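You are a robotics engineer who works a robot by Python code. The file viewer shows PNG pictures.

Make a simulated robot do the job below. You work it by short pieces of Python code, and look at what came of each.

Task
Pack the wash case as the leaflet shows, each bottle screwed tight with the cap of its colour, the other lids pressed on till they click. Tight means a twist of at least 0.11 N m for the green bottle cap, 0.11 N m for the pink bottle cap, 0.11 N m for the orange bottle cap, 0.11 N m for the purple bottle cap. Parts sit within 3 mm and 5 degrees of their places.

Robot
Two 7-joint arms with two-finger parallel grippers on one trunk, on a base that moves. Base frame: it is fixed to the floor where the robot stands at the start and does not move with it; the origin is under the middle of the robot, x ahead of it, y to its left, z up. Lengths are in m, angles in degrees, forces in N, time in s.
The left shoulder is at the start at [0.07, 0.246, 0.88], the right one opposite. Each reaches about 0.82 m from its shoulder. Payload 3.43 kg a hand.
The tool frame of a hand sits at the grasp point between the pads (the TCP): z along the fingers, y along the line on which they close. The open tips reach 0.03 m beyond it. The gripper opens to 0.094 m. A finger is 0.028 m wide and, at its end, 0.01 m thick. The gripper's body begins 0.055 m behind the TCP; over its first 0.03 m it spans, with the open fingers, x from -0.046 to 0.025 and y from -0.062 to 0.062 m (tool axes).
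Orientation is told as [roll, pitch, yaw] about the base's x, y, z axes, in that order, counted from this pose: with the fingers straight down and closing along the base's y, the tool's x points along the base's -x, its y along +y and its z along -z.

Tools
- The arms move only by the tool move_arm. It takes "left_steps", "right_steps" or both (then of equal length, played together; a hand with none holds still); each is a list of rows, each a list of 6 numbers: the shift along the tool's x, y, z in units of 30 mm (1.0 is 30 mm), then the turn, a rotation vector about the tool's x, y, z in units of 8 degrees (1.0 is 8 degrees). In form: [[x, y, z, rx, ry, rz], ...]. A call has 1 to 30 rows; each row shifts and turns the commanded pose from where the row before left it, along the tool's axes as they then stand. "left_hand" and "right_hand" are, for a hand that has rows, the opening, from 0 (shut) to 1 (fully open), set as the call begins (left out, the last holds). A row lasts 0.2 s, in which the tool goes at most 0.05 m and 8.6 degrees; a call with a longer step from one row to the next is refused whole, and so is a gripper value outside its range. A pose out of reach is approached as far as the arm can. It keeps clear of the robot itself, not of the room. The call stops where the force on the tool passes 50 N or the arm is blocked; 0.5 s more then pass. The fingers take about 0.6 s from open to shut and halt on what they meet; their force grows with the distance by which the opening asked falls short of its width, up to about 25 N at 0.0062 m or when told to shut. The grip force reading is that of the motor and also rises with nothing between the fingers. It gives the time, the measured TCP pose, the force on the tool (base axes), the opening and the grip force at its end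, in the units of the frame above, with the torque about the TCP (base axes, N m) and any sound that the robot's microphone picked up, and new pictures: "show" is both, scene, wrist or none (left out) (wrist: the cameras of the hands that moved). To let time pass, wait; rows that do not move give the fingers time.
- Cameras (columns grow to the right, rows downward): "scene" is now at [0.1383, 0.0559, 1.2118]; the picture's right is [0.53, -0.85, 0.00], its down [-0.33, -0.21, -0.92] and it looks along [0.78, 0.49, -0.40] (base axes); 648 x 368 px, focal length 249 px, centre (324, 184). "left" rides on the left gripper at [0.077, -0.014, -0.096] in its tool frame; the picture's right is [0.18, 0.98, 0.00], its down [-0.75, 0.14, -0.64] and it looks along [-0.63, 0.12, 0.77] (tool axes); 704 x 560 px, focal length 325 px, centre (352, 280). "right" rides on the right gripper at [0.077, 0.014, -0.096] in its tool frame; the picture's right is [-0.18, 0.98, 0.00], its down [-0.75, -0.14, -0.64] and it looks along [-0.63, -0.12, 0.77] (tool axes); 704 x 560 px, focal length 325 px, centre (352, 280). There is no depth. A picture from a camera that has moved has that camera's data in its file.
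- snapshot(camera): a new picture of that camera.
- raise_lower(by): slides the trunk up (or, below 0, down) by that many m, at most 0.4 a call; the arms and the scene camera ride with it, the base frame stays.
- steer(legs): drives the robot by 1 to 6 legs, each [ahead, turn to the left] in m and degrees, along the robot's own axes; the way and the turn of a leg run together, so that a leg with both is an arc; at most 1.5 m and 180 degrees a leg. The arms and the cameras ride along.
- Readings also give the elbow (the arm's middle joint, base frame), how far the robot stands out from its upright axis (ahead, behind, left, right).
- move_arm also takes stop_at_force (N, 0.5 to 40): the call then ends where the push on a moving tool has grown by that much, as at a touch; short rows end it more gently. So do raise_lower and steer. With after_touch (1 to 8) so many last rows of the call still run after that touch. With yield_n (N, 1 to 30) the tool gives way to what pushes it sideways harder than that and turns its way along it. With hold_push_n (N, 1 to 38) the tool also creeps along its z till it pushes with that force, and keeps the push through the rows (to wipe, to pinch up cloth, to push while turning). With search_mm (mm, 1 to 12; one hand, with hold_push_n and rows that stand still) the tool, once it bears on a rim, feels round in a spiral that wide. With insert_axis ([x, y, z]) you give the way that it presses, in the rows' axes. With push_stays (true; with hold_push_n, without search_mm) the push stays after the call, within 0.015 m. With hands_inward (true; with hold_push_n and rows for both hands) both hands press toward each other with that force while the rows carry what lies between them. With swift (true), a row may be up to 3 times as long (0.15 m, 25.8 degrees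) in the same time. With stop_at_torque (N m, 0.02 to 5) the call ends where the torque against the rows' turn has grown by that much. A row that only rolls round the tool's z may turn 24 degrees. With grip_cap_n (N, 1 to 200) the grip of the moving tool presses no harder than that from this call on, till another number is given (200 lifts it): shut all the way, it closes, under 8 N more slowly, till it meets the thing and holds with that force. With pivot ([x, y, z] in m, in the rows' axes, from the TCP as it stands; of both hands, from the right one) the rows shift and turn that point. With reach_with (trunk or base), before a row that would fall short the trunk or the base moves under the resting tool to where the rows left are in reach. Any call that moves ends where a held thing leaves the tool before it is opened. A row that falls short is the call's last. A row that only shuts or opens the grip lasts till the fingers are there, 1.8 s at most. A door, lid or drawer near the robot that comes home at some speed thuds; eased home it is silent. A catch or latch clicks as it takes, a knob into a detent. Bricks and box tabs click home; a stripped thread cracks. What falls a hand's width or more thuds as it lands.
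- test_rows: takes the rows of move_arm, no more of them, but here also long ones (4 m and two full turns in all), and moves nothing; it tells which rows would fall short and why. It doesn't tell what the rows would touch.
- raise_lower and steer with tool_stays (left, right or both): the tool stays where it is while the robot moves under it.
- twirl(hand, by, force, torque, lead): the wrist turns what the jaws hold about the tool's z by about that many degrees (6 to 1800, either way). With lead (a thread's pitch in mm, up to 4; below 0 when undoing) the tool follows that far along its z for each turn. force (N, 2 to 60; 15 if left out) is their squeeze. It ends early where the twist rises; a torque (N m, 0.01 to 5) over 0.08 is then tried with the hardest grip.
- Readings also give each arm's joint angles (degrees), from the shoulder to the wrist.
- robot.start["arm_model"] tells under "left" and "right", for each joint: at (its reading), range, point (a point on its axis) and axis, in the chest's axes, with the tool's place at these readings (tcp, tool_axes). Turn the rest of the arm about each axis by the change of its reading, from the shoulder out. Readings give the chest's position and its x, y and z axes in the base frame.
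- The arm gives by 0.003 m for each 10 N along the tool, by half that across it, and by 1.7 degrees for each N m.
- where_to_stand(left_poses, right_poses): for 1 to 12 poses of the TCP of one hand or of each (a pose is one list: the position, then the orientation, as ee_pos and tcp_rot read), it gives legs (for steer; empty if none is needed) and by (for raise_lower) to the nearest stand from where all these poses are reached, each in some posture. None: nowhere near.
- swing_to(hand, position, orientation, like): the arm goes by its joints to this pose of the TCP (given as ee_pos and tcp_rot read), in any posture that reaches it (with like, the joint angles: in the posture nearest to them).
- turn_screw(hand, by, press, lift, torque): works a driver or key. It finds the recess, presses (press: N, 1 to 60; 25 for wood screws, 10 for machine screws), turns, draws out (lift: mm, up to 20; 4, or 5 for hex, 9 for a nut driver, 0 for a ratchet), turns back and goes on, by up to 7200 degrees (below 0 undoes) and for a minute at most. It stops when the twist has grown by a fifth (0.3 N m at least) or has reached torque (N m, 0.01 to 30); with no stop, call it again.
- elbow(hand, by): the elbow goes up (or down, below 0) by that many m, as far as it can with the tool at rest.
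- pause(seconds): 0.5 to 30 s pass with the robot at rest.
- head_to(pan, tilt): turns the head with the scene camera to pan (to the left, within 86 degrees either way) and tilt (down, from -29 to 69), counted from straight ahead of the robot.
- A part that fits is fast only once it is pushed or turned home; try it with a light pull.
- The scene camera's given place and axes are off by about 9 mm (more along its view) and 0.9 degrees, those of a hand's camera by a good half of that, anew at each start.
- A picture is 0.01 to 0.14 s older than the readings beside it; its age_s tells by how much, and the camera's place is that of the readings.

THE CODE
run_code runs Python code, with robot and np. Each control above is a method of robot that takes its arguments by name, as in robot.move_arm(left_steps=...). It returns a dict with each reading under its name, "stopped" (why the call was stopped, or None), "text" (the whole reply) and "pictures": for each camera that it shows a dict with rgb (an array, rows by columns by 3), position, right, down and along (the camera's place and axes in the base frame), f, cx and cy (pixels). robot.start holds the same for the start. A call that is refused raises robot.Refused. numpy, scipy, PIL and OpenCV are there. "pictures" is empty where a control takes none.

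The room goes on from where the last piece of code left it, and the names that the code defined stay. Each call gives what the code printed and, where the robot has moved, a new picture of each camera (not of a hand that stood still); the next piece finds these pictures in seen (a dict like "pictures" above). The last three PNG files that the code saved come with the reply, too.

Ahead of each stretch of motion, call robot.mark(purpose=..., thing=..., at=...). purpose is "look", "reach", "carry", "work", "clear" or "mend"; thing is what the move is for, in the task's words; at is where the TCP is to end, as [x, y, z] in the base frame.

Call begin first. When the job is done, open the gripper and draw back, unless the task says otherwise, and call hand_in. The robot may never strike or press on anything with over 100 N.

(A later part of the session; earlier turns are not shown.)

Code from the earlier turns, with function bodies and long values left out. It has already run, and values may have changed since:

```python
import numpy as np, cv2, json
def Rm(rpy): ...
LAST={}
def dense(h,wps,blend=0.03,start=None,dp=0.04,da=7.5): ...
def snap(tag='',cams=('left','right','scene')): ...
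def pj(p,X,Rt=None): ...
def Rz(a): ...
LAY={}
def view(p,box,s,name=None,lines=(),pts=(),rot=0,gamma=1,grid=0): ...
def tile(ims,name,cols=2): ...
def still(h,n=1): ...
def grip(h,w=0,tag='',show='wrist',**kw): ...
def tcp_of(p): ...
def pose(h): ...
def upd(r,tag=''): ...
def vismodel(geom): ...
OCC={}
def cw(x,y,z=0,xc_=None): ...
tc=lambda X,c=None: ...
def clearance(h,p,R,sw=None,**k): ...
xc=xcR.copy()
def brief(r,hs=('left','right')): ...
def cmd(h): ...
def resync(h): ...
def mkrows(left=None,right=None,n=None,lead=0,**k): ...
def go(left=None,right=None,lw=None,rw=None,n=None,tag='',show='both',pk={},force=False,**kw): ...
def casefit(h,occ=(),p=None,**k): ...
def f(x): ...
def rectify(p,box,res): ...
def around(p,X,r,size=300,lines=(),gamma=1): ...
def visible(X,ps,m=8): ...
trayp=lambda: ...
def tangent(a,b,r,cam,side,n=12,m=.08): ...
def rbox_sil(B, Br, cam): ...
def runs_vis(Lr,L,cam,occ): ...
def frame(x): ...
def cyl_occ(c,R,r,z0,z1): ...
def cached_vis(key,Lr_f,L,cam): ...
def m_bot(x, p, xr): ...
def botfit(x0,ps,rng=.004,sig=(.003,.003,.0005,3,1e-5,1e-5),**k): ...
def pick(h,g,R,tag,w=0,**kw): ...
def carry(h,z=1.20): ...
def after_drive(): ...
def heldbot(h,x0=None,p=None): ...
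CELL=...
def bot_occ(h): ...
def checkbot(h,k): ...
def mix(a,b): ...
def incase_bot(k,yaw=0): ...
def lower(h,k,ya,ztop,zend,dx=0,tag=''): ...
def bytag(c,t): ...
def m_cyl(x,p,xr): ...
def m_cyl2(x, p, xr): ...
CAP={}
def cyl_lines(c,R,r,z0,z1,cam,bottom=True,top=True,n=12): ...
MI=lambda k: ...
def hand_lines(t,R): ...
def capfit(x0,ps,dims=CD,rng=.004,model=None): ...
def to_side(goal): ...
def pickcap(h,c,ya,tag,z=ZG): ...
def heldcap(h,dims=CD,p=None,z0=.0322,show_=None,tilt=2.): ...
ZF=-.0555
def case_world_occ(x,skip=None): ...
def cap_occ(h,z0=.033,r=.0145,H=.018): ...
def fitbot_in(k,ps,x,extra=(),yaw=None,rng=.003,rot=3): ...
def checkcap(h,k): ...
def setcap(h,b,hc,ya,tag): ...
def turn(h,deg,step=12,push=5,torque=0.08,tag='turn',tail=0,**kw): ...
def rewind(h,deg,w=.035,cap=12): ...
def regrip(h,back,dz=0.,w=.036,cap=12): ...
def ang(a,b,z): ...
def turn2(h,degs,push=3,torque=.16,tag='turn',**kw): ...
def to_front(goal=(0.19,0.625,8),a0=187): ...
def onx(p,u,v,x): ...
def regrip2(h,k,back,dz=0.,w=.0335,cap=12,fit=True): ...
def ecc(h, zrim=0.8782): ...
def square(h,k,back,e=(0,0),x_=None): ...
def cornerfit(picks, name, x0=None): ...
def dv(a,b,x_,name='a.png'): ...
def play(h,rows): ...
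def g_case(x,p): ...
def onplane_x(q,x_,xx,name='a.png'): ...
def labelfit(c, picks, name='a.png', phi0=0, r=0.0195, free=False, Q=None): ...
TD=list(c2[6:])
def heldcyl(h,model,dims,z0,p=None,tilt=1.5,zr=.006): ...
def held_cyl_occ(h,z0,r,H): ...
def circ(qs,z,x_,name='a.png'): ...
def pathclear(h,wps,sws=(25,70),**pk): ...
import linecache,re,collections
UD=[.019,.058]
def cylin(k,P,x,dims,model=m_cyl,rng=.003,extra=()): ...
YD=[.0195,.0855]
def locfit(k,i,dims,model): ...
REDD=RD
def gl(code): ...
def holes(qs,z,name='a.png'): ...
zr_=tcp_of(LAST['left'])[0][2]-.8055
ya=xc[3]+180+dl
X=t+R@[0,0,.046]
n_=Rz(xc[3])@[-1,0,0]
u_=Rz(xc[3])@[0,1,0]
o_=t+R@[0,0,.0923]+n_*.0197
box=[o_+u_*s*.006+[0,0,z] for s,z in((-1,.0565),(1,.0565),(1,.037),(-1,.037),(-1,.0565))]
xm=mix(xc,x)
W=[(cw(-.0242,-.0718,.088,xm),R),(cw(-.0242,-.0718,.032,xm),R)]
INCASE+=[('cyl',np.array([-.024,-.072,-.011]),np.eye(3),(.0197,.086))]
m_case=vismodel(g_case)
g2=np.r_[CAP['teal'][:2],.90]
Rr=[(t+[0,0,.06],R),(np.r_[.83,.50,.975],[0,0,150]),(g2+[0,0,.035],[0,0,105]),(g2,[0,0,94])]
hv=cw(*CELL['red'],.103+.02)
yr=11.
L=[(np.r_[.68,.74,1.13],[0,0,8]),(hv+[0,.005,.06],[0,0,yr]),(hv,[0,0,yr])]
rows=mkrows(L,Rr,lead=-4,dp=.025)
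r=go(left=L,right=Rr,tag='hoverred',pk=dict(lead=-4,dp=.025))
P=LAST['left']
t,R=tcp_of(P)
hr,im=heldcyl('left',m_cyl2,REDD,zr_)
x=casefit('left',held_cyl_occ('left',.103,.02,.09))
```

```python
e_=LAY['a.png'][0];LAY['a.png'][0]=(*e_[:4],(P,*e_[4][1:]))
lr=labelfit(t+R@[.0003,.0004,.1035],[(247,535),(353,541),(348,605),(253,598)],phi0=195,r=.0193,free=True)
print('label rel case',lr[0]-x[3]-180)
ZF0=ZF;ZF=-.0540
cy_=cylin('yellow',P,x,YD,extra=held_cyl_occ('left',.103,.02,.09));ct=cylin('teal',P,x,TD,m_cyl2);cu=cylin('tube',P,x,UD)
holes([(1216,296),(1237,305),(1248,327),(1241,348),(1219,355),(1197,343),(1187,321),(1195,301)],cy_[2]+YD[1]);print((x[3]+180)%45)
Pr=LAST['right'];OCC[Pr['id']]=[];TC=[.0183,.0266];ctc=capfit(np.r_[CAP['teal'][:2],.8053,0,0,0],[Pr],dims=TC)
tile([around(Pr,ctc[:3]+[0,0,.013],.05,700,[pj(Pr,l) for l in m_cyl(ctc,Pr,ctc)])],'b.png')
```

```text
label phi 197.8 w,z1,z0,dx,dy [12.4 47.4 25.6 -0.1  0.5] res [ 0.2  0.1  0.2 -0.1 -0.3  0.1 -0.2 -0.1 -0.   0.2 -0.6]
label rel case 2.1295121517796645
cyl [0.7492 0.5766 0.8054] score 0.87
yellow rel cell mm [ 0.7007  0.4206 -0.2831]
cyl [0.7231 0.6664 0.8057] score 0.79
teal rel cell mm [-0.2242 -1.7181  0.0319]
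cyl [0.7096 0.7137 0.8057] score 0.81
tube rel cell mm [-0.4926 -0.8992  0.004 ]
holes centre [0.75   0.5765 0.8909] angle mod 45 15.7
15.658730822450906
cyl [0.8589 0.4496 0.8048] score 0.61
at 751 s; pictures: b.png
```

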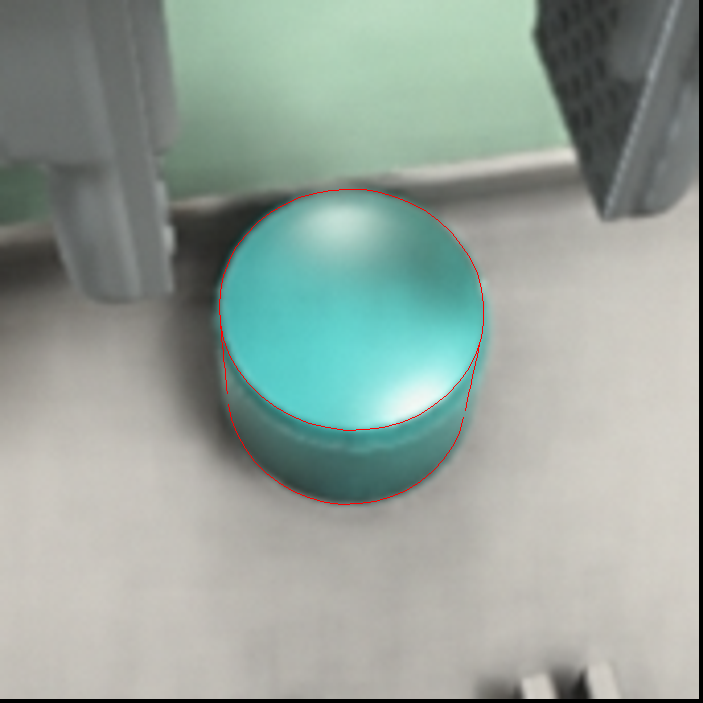

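```python
xm=mix(xc,x);yr=8.9;R=Rm([0,0,yr]);off=R@[.0003,.0004,0]
W=[(cw(-.024,-.0243,.105,xm)-off,R),(cw(-.024,-.0243,.044,xm)-off,R)]
robot.mark(purpose='carry',thing='red bottle',at=cw(-.024,-.0243,.0495,xm).tolist())
r=go(left=W,tag='insred',stop_at_force=3.5,pk=dict(dp=.005,blend=0))
P=LAST['left'];t,R=tcp_of(P);x=casefit('left',held_cyl_occ('left',.103,.02,.09));cr_=cylin('red',P,x,REDD,m_cyl2)
view(P,(200,100,560,340),3.6,'a.png',[pj(P,l) for l in m_case(x,P,x)+m_cyl2(cr_,P,cr_)],rot=180,gamma=.8)
```

```text
t 755.0 stopped: stopped in row 18 (left hand): the force on the tool changed by as much as was asked; the  base [0.1913, 0.6287, 5.2]
  left [0.735, 0.6235, 0.9076] [0.0, 0.0, 9.2] F [-0.5, -0.4, 0.1] M [-0.02, 0.01, 0.0] w 0.0232 g 24.8 elb [0.5166, 0.8095, 1.274] q [101, -16, 36, 56, -23, -64, 71]
case [ 0.7519  0.6516  0.8595 15.6648] score 0.45 tcp in case [-23.4194 -23.8092  47.8679] cmd [-23.4255 -24.1561  47.8756] rot rel [-0.0389  0.0435 -6.4331]
cyl [0.7361 0.6224 0.8043] score 0.29
red rel cell mm [ 0.9124  0.4187 -1.1252]
at 755 s; pictures: scene, left, a.png
```

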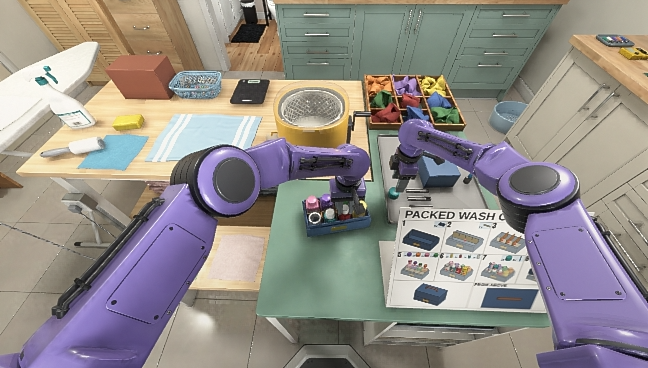

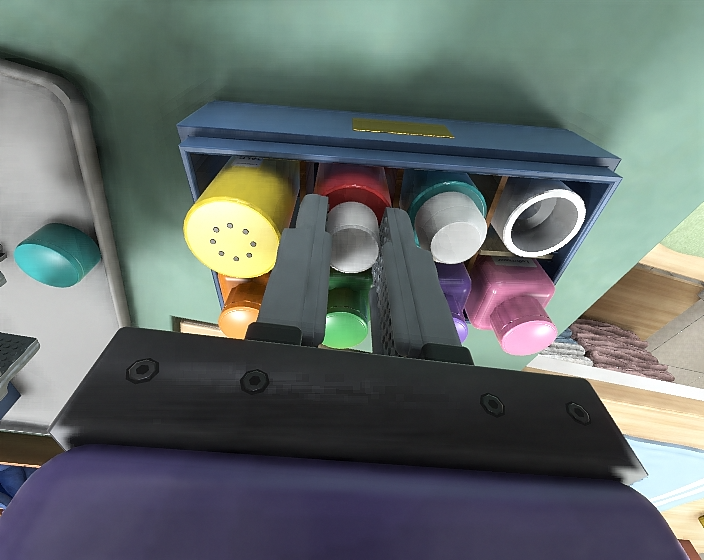

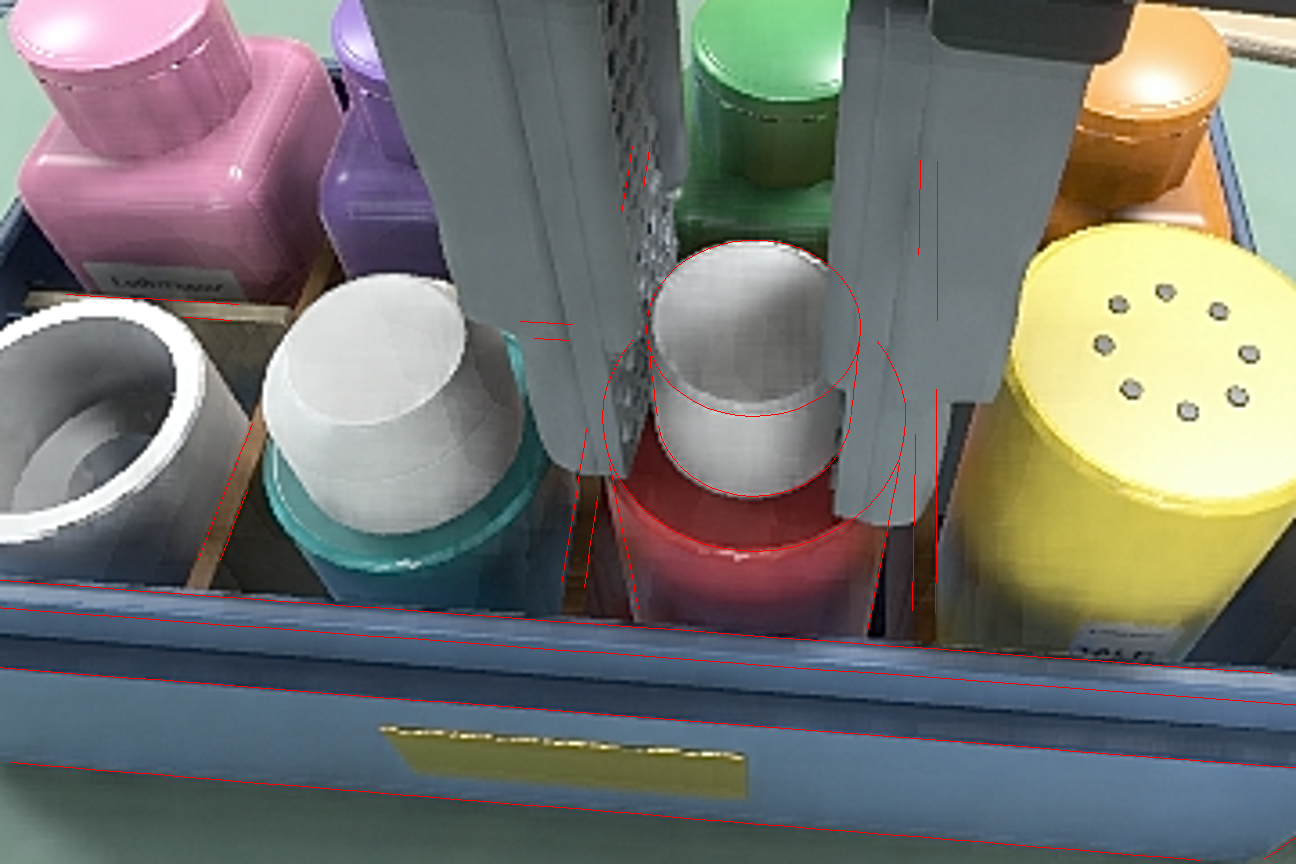

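```python
robot.mark(purpose='clear',thing='red bottle',at=t.tolist())
grip('left',.0305,'openred',show='none')
INCASE+=[('cyl',np.array([-.0235,-.024,-.0195]),np.eye(3),(.0193,.069)),('cyl',np.array([-.0235,-.024,.0245]),np.eye(3),(.0124,.019))];m_case=vismodel(g_case);xc[:4]=[.7521,.6516,.8596,15.67]
t,R=cmd('left');G2=np.r_[ctc[:2],.8488]
robot.mark(purpose='reach',thing='teal cap',at=G2.tolist())
r=go(left=[(t+[0,0,.07],R),(np.r_[.68,.74,1.11],[0,0,7]),carry('left',1.21)],right=[(G2,[0,0,94])],tag='attealcap',pk=dict(dp=.03))
print(r['right_wrist_force'],clearance('right',*pose('right'))[:3])
r=grip('right',0,'griptealcap');zc_=tcp_of(LAST['right'])[0][2]-.8050;print(zc_)
hc,im=heldcyl('right',m_cyl,TC,zc_,zr=.002)
P=LAST['left'];x=casefit('left',[])
tile([im,around(P,cw(0,0,0),.11,760,gamma=.8)],'a.png')
```

```text
t 756.0 stopped:  base [0.1914, 0.6287, 5.2]
  left [0.735, 0.6235, 0.9074] [-0.1, 0.0, 8.7] F [-0.2, 0.1, 0.7] M [0.02, 0.03, -0.01] w 0.0308 g 0.2 elb [0.5195, 0.8062, 1.2754] q [101, -16, 36, 56, -23, -64, 70]
  extra {'left_mean force': [-0.06, 0.01, 0.13]}
t 760.0 stopped:  base [0.1913, 0.6287, 5.2]
  left [0.62, 0.8886, 1.2107] [0.0, -0.3, 5.0] F [-0.6, -0.2, -0.2] M [0.01, -0.01, 0.0] w 0.0308 g 0.0 elb [0.3301, 1.0451, 1.4684] q [160, 36, 30, 109, -16, -88, 63]
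  right [0.859, 0.4497, 0.8494] [0.0, -0.2, 94.2] F [0.6, -0.3, -0.7] M [0.01, 0.0, -0.05] w 0.0473 g 0.0 elb [0.5656, 0.3714, 1.1804] q [80, 14, 55, 32, -42, -74, -54]
[0.6, -0.3, -0.7] (np.float64(0.022), 'fore', 57)
t 761.0 stopped:  base [0.1913, 0.6287, 5.2]
  right [0.8593, 0.4498, 0.8493] [0.0, -0.2, 94.2] F [0.2, 0.3, 0.8] M [0.04, -0.03, 0.0] w 0.0375 g 25.0 elb [0.5641, 0.3694, 1.1779] q [80, 14, 56, 32, -42, -74, -54]
  extra {'right_mean force': [-0.21, -0.16, 0.12]}
0.04369740295177149
right in hand [  0.      -0.0003   0.045    0.     181.3653   0.4531] score 0.43
case [ 0.7532  0.6501  0.8585 15.7388] score 0.78 tcp in case [-63.1199 264.7708 352.1046] cmd [-63.6957 265.4601 351.7095] rot rel [ -0.0614  -0.3204 -10.7357]
at 761 s; pictures: scene, right, left, a.png
```

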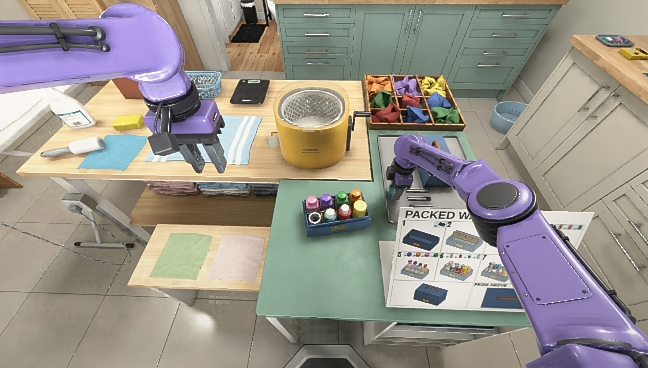

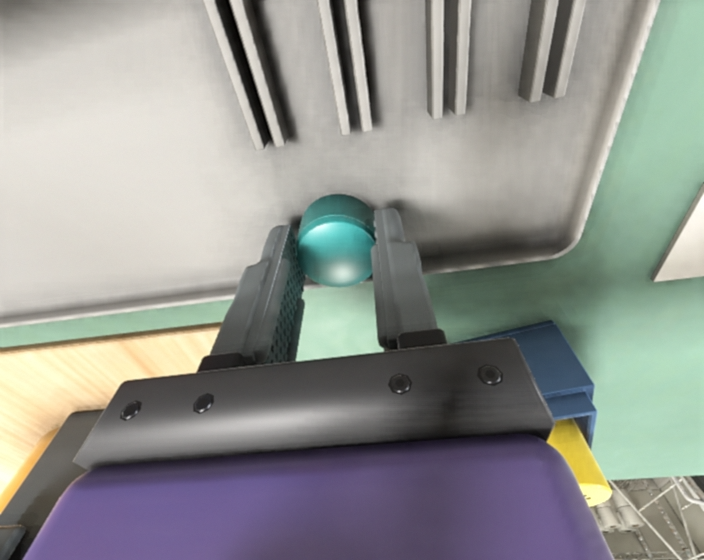

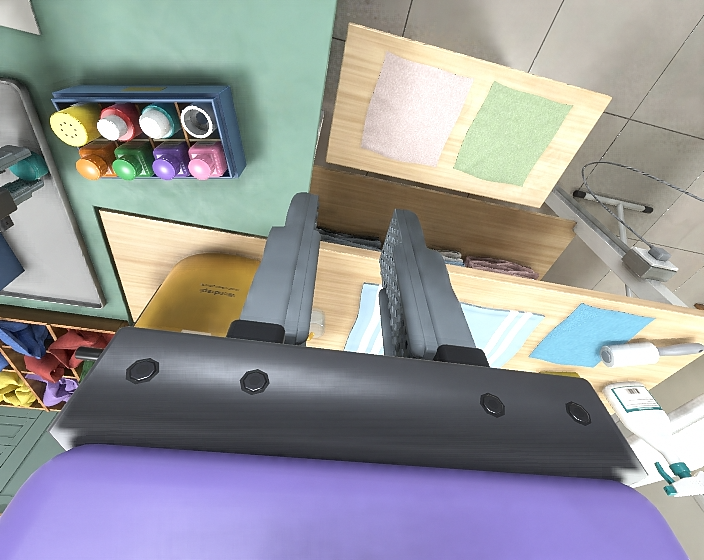

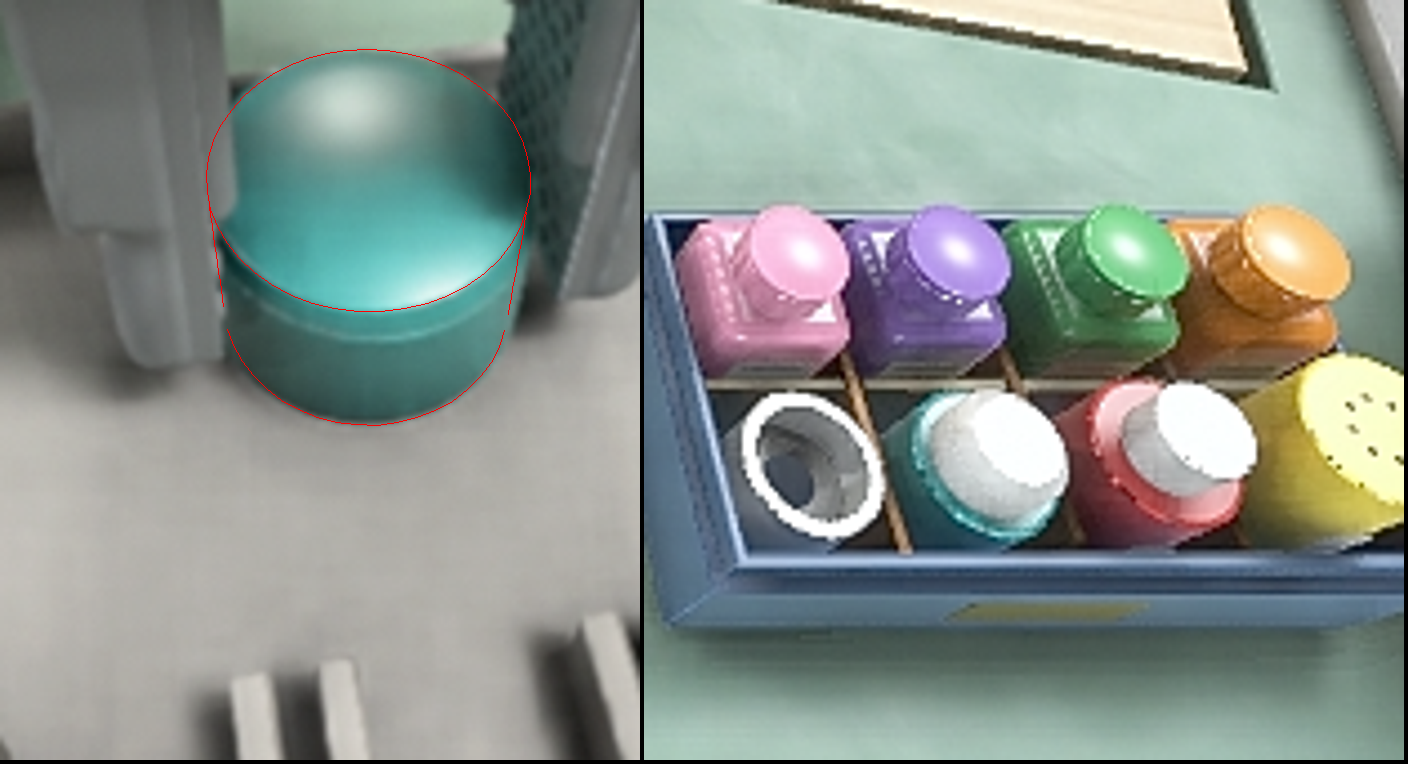

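```python
ya=15.7;tt=tc(ct[:3],np.r_[.7523,.6518,.8597,15.66]);hv=cw(tt[0],tt[1],.084)
Rr=[(G2+[0,0,.085],[0,0,88]),(np.r_[.82,.57,.99],[0,0,50]),(hv+[.012,-.01,.04],[0,0,22]),(hv,[0,0,ya])]
X_,sl_,L_,_=dense('right',Rr,start=cmd('right'));print([clearance('right',X_[i],sl_(L_*i/800*.99999).as_matrix(),sw=45)[:2] for i in range(100,801,100)])
robot.mark(purpose='carry',thing='teal cap',at=hv.tolist())
r=go(right=Rr,tag='hovertealcap',pk=dict(dp=.03));assert not r['stopped']
P=LAST['right'];t,R=tcp_of(P);TC=[.0191,.0255]
hc,im=heldcyl('right',m_cyl,TC,.044,zr=.005);oc=held_cyl_occ('right',.044,.0195,.027);x=casefit('right',oc);ct=cylin('teal',P,x,TD,m_cyl2,extra=oc)
print('rim in case',tc(t+R@hc[:3],x)*1e3,'teal',tc(ct[:3],x)*1e3)
tile([im,view(P,(220,90,470,320),3.2,None,[pj(P,l) for l in m_case(x,P,x)+m_cyl2(ct,P,ct)],rot=180,gamma=.8)],'a.png')
```

```text
[(np.float64(0.078), 'fore'), (np.float64(0.105), 'fore'), (np.float64(0.117), 'fore'), (np.float64(0.102), 'cam'), (np.float64(0.077), 'cam'), (np.float64(0.056), 'cam'), (np.float64(0.076), 'cam'), (np.float64(0.104), 'cam')]
t 764.5 stopped:  base [0.1914, 0.6287, 5.2]
  right [0.7214, 0.6654, 0.9424] [0.1, 0.1, 15.8] F [0.0, 0.2, 0.1] M [-0.03, -0.02, 0.01] w 0.0375 g 24.8 elb [0.5545, 0.4454, 1.3294] q [110, -2, 39, 75, -32, -60, 58]
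right in hand [ -0.0016  -0.0007   0.047    0.     180.4145   1.8633] score 0.43
case [ 0.7515  0.6505  0.8596 15.6585] score 0.51 tcp in case [-24.7662  21.8214  83.6245] cmd [-23.6971  22.6027  83.8845] rot rel [0.1119 0.07   0.0467]
cyl [0.7217 0.6656 0.8063] score 0.62
teal rel cell mm [-0.6436 -1.1851  0.6202]
rim in case [-23.1997  21.1652  36.6446] teal [-24.6436  22.5149 -53.3798]
at 764 s; pictures: scene, right, a.png
```

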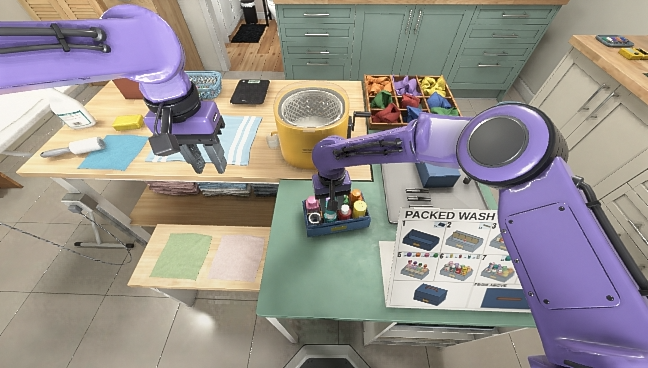

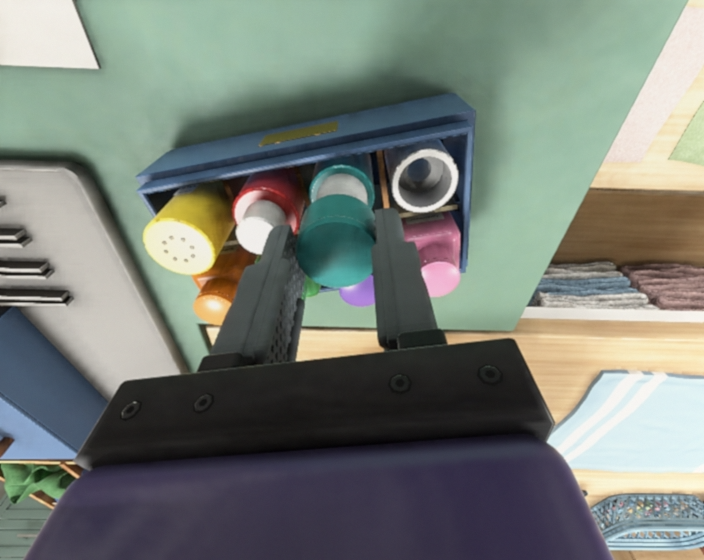

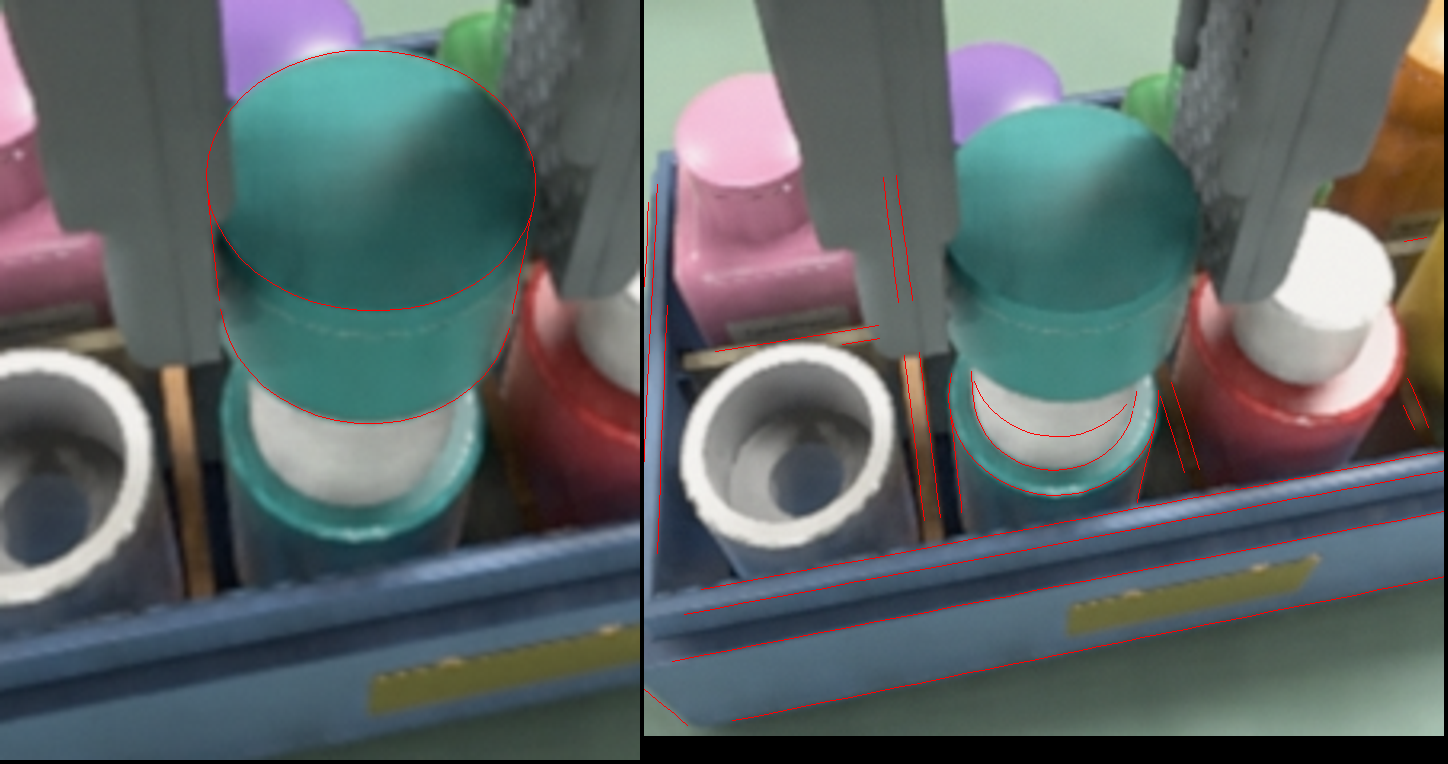

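```python
R=Rm([0,0,ya]);tg=np.r_[ct[:2],x[2]]+Rz(x[3])@[.0002,.0004,0]
robot.mark(purpose='carry',thing='teal cap',at=(tg+[0,0,.052]).tolist())
r=go(right=[(tg+[0,0,.074],R),(tg+[0,0,.045],R)],tag='settealcap',stop_at_force=4,pk=dict(dp=.003,blend=0))
P=LAST['right'];x=casefit('right',held_cyl_occ('right',.044,.0195,.027))
view(P,(220,120,470,320),4,'a.png',[],rot=180,gamma=.8)
```

```text
t 768.0 stopped: stopped in row 15 (right hand): the force on the tool changed by as much as was asked; the base [0.1913, 0.6287, 5.2]
  right [0.7232, 0.6652, 0.9084] [0.1, 0.0, 15.8] F [-0.2, 0.1, 0.3] M [-0.01, -0.01, 0.0] w 0.0375 g 25.2 elb [0.5586, 0.4507, 1.3009] q [106, -4, 38, 72, -34, -58, 57]
case [ 0.7521  0.6515  0.8585 15.6976] score 0.44 tcp in case [-24.5403  21.5551  50.6373] cmd [-24.7785  21.7468  50.6411] rot rel [0.1155 0.0643 0.0738]
at 768 s; pictures: scene, right, a.png
```

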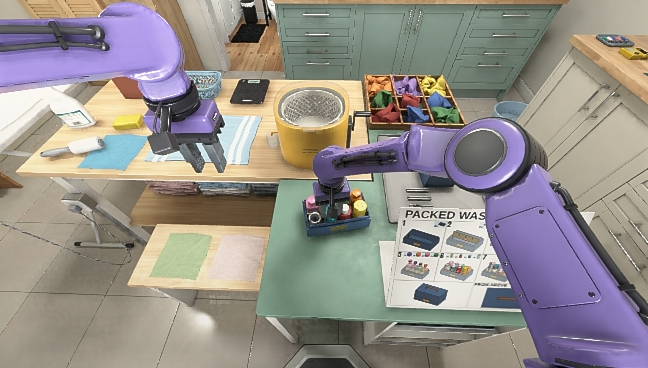

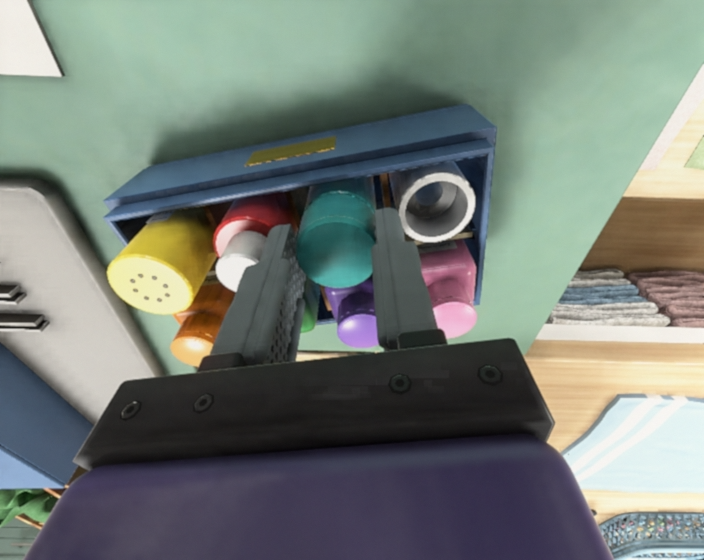

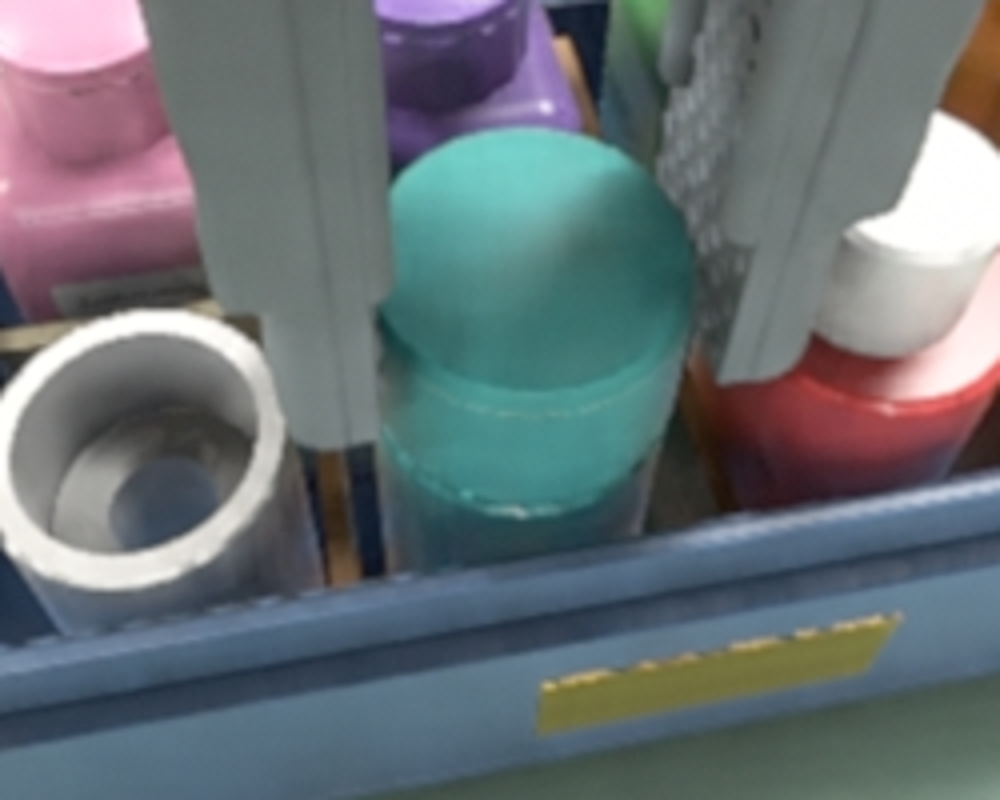

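```python
def extra_lines(r): print([l for l in r['text'].split('\n') if not re.match(r'(time|left|right|trunk|robot x|stands|chest|head|stops so)',l)])
robot.mark(purpose='work',thing='teal cap',at=(tg+[0,0,.048]).tolist())
r=upd(robot.move_arm(**still('right',7),hold_push_n=20,show='both'),'pressteal');brief(r,['right']);extra_lines(r);resync('right')
P=LAST['right'];x=casefit('right',held_cyl_occ('right',.044,.0195,.027))
view(P,(220,120,470,320),4,'a.png',[],rot=180,gamma=.8)
```

```text
t 769.5 stopped:  base [0.1913, 0.6287, 5.2]
  right [0.7232, 0.6659, 0.9091] [0.1, -0.3, 15.7] F [-0.3, -2.0, 20.0] M [-0.05, 0.02, 0.01] w 0.0375 g 24.7 elb [0.5628, 0.4513, 1.3002] q [105, -4, 38, 72, -34, -57, 57]
  extra {'right_mean force': [-0.09, -1.09, 15.73], 'heard': 'snap'}
['heard: snap']
case [ 0.7526  0.6507  0.8597 15.6138] score 0.44 tcp in case [-24.919   21.9302  49.4769] cmd [-24.919   21.9302  49.4769] rot rel [ 0.1558 -0.3073  0.0506]
at 770 s; pictures: scene, a.png
```

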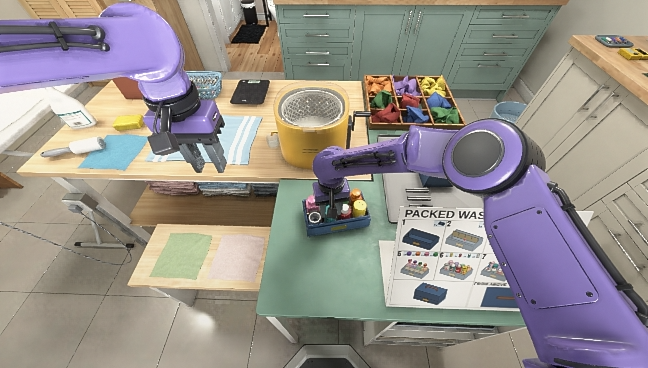

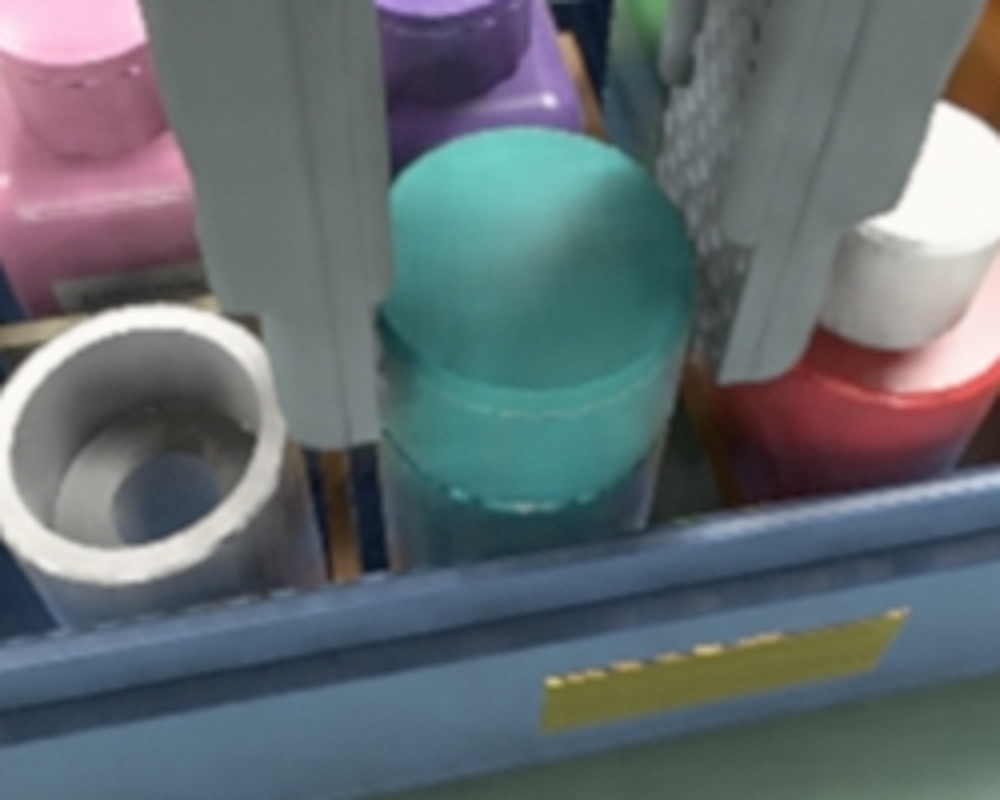

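```python
t,R0_=cmd('right');R=Rm([0,0,ya]);d=Rz(x[3])@[.0008,.0017,0]
robot.mark(purpose='work',thing='teal cap, light pull',at=(t+d+[0,0,.018]).tolist())
r=go(right=[(t+[0,0,.006],R),(t+d+[0,0,.019],R)],tag='pullteal',pk=dict(dp=.006,blend=0));extra_lines(r);resync('right')
P=LAST['right'];t,R=tcp_of(P);x=casefit('right',held_cyl_occ('right',.103,.0195,.086))
view(P,(260,130,420,300),6,'a.png',[],rot=180,gamma=.7)
```

```text
t 771.0 stopped:  base [0.1913, 0.6287, 5.2]
  right [0.7233, 0.6661, 0.9171] [-0.3, 0.4, 15.7] F [0.4, -0.8, -1.1] M [-0.02, 0.03, -0.01] w 0.0375 g 25.0 elb [0.5593, 0.4549, 1.3097] q [107, -4, 38, 73, -33, -59, 57]
[]
case [ 0.7525  0.6505  0.8582 15.6821] score 0.48 tcp in case [-24.4446  22.7662  59.0498] cmd [-24.4446  22.7662  59.0498] rot rel [-0.2946  0.4443  0.0387]
at 771 s; pictures: scene, right, a.png
```

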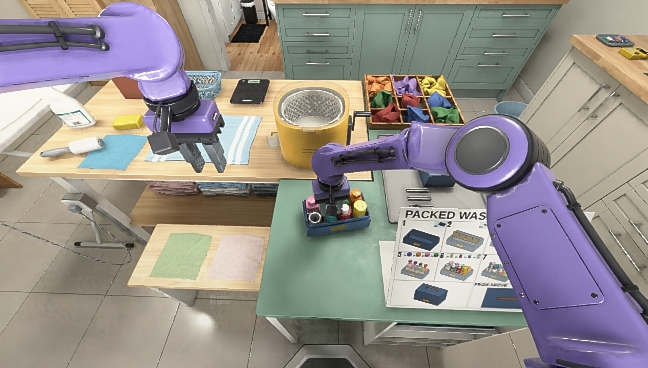

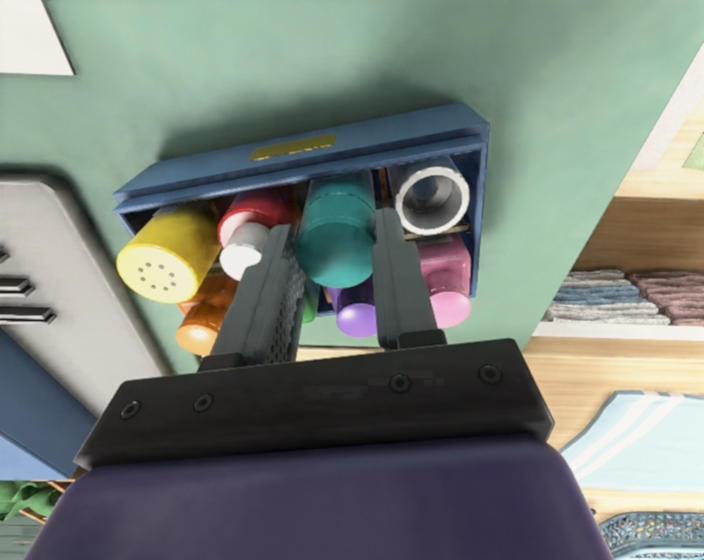

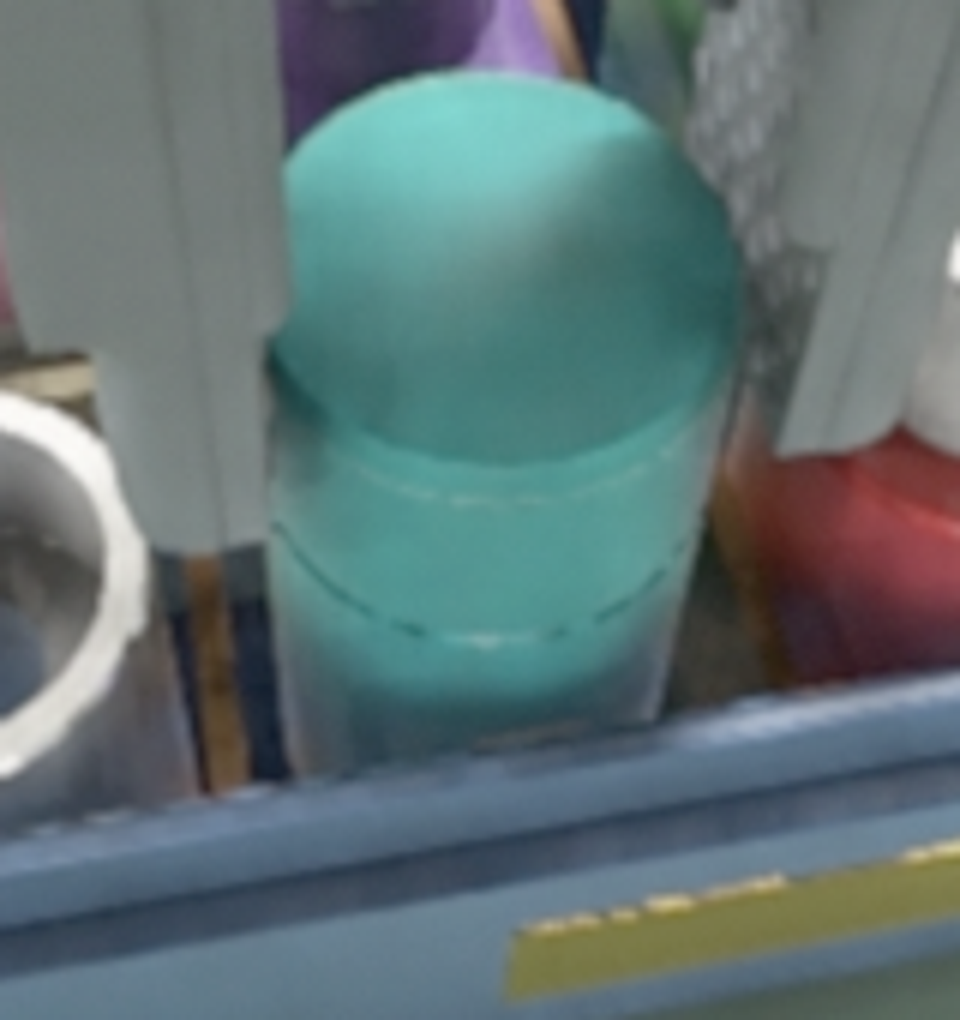

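```python
print(ang((475,745),(588,725),t[2]-.1035+.0412),tc(t+R@[0,0,.06],x)*1e3)
tcur=tc(t,x);d=Rz(x[3])@np.r_[np.clip(np.array([-.024,.0237])-tcur[:2],-.002,.002)*.8,0];print(d*1e3)
R=Rm([0,0,ya]);robot.mark(purpose='work',thing='teal roll-on, set back down',at=(t+d-[0,0,.009]).tolist())
r=go(right=[(t+d-[0,0,.003],R),(t+d-[0,0,.015],R)],tag='downteal',stop_at_force=3,pk=dict(dp=.003,blend=0))
P=LAST['right'];t,R=tcp_of(P);x=casefit('right',held_cyl_occ('right',.103,.0195,.086));cr_=cylin('red',P,x,REDD,m_cyl2)
view(P,(90,90,520,350),3,'a.png',[pj(P,l) for l in m_case(x,P,x)+m_cyl2(cr_,P,cr_)],rot=180,gamma=.8)
```

```text
(np.float64(-0.010846725025672299), array([-44.3011,  26.8403,  -3.2502]), array([-44.303 ,  16.808 ,  -3.2502])) [-24.9096  22.4573  -0.9476]
[0.1405 0.8154 0.    ]
t 772.8 stopped: stopped in row 6 (right hand): the force on the tool changed by as much as was asked; the  base [0.1913, 0.6287, 5.2]
  right [0.7225, 0.6681, 0.908] [0.2, -0.1, 15.6] F [-0.1, 0.0, 0.3] M [0.03, 0.01, -0.01] w 0.0375 g 25.1 elb [0.5599, 0.4521, 1.3021] q [106, -4, 37, 72, -33, -57, 57]
case [ 0.7516  0.6508  0.8589 15.6035] score 0.47 tcp in case [-23.7238  24.7577  49.809 ] cmd [-23.5896  24.1615  49.8075] rot rel [ 0.1669 -0.0812  0.072 ]
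cyl [0.7354 0.6214 0.8053] score 0.3
red rel cell mm [0.4552 0.3466 0.3621]
at 773 s; pictures: scene, right, a.png
```

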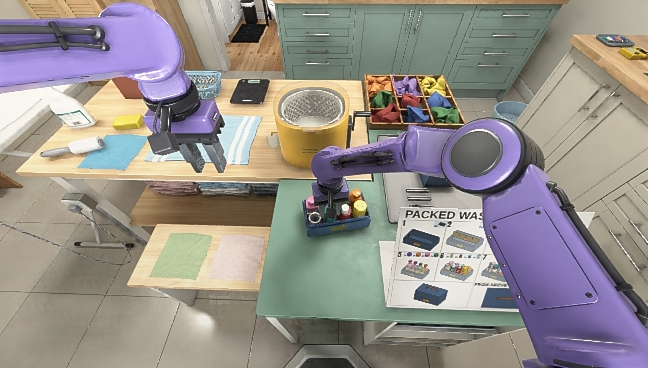

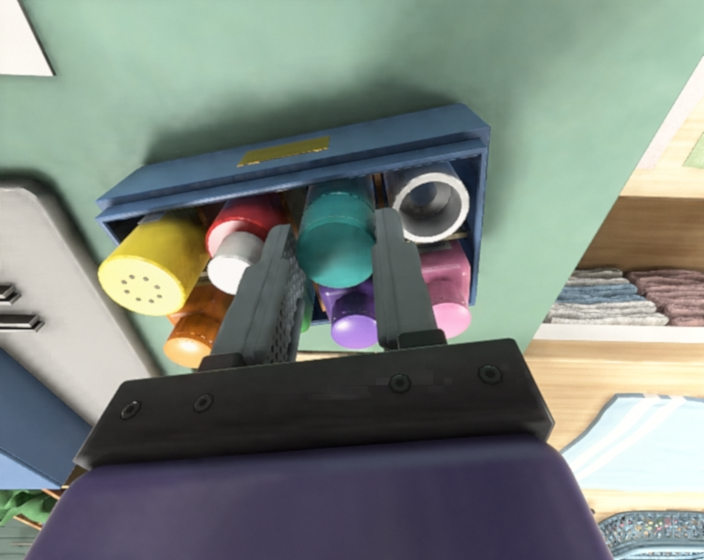

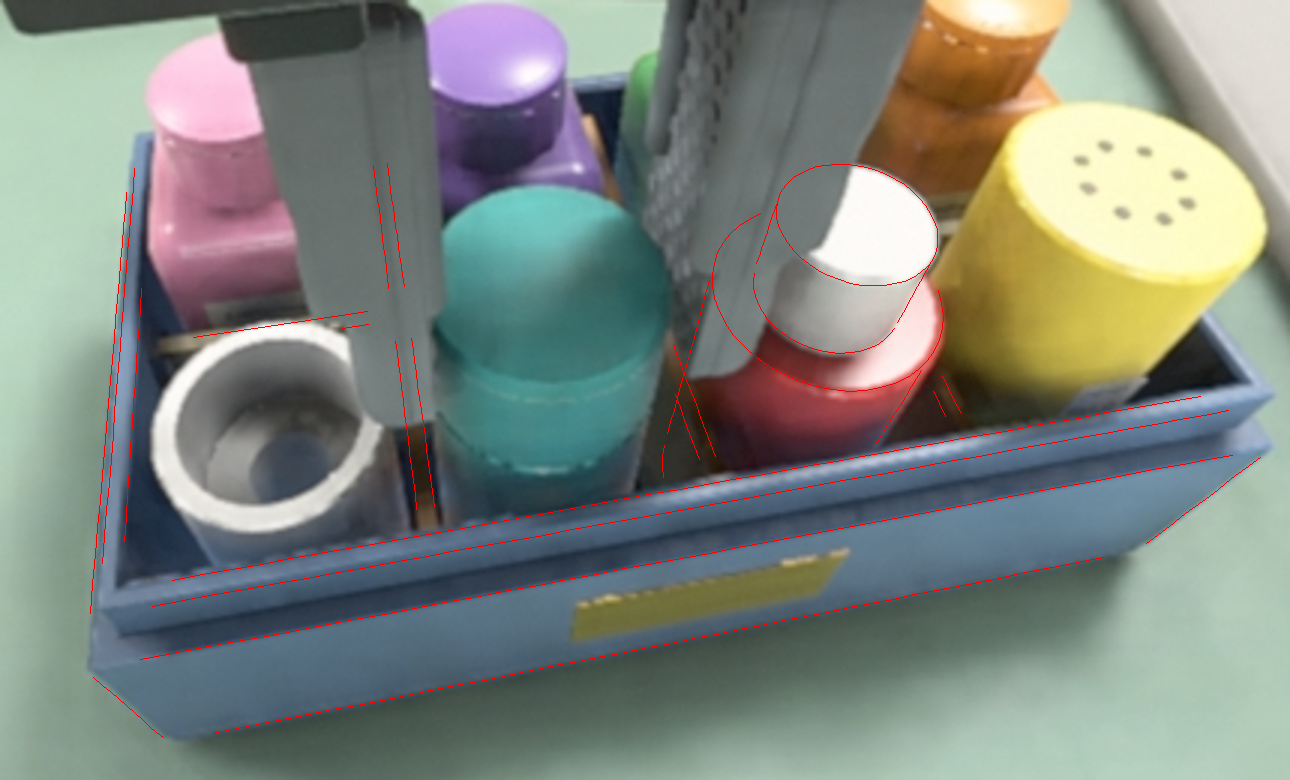

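```python
robot.mark(purpose='clear',thing='teal cap',at=cw(0,-.03,.115).tolist())
grip('right',.0445,'opentealcap',show='none')
INCASE[8]=('cyl',np.array([-.024,.0243,-.011]),np.eye(3),(.0195,.086));m_case=vismodel(g_case);xc[:4]=[.7520,.6511,.8594,15.65]
t,R=cmd('right')
r=go(right=[(t+[0,0,.042],R),(cw(0,-.03,.115),R)],tag='topview',pk=dict(dp=.025,blend=.015))
P=LAST['right'];x=casefit('right',[])
view(P,(170,60,570,300),3.3,'a.png',[],rot=180,gamma=.6)
```

```text
t 773.3 stopped:  base [0.1914, 0.6287, 5.2]
  right [0.7239, 0.6681, 0.9073] [0.2, -0.2, 15.6] F [-0.1, 0.5, -0.1] M [0.01, -0.03, 0.01] w 0.0445 g 0.1 elb [0.561, 0.4576, 1.3054] q [106, -4, 37, 72, -33, -57, 57]
  extra {'right_mean force': [-0.02, -0.11, -0.17]}
t 775.1 stopped:  base [0.1913, 0.6287, 5.2]
  right [0.7615, 0.6238, 0.9745] [0.2, -0.2, 15.6] F [1.2, 0.2, -0.4] M [0.03, 0.03, 0.0] w 0.0445 g 0.0 elb [0.5581, 0.4134, 1.3344] q [112, 4, 40, 73, -29, -65, 52]
case [ 0.7528  0.6513  0.8595 15.6214] score 0.62 tcp in case [  0.9344 -29.5935 115.1063] cmd [ -0.6416 -29.9146 114.8874] rot rel [ 0.2157 -0.1939  0.0116]
at 775 s; pictures: scene, right, a.png
```

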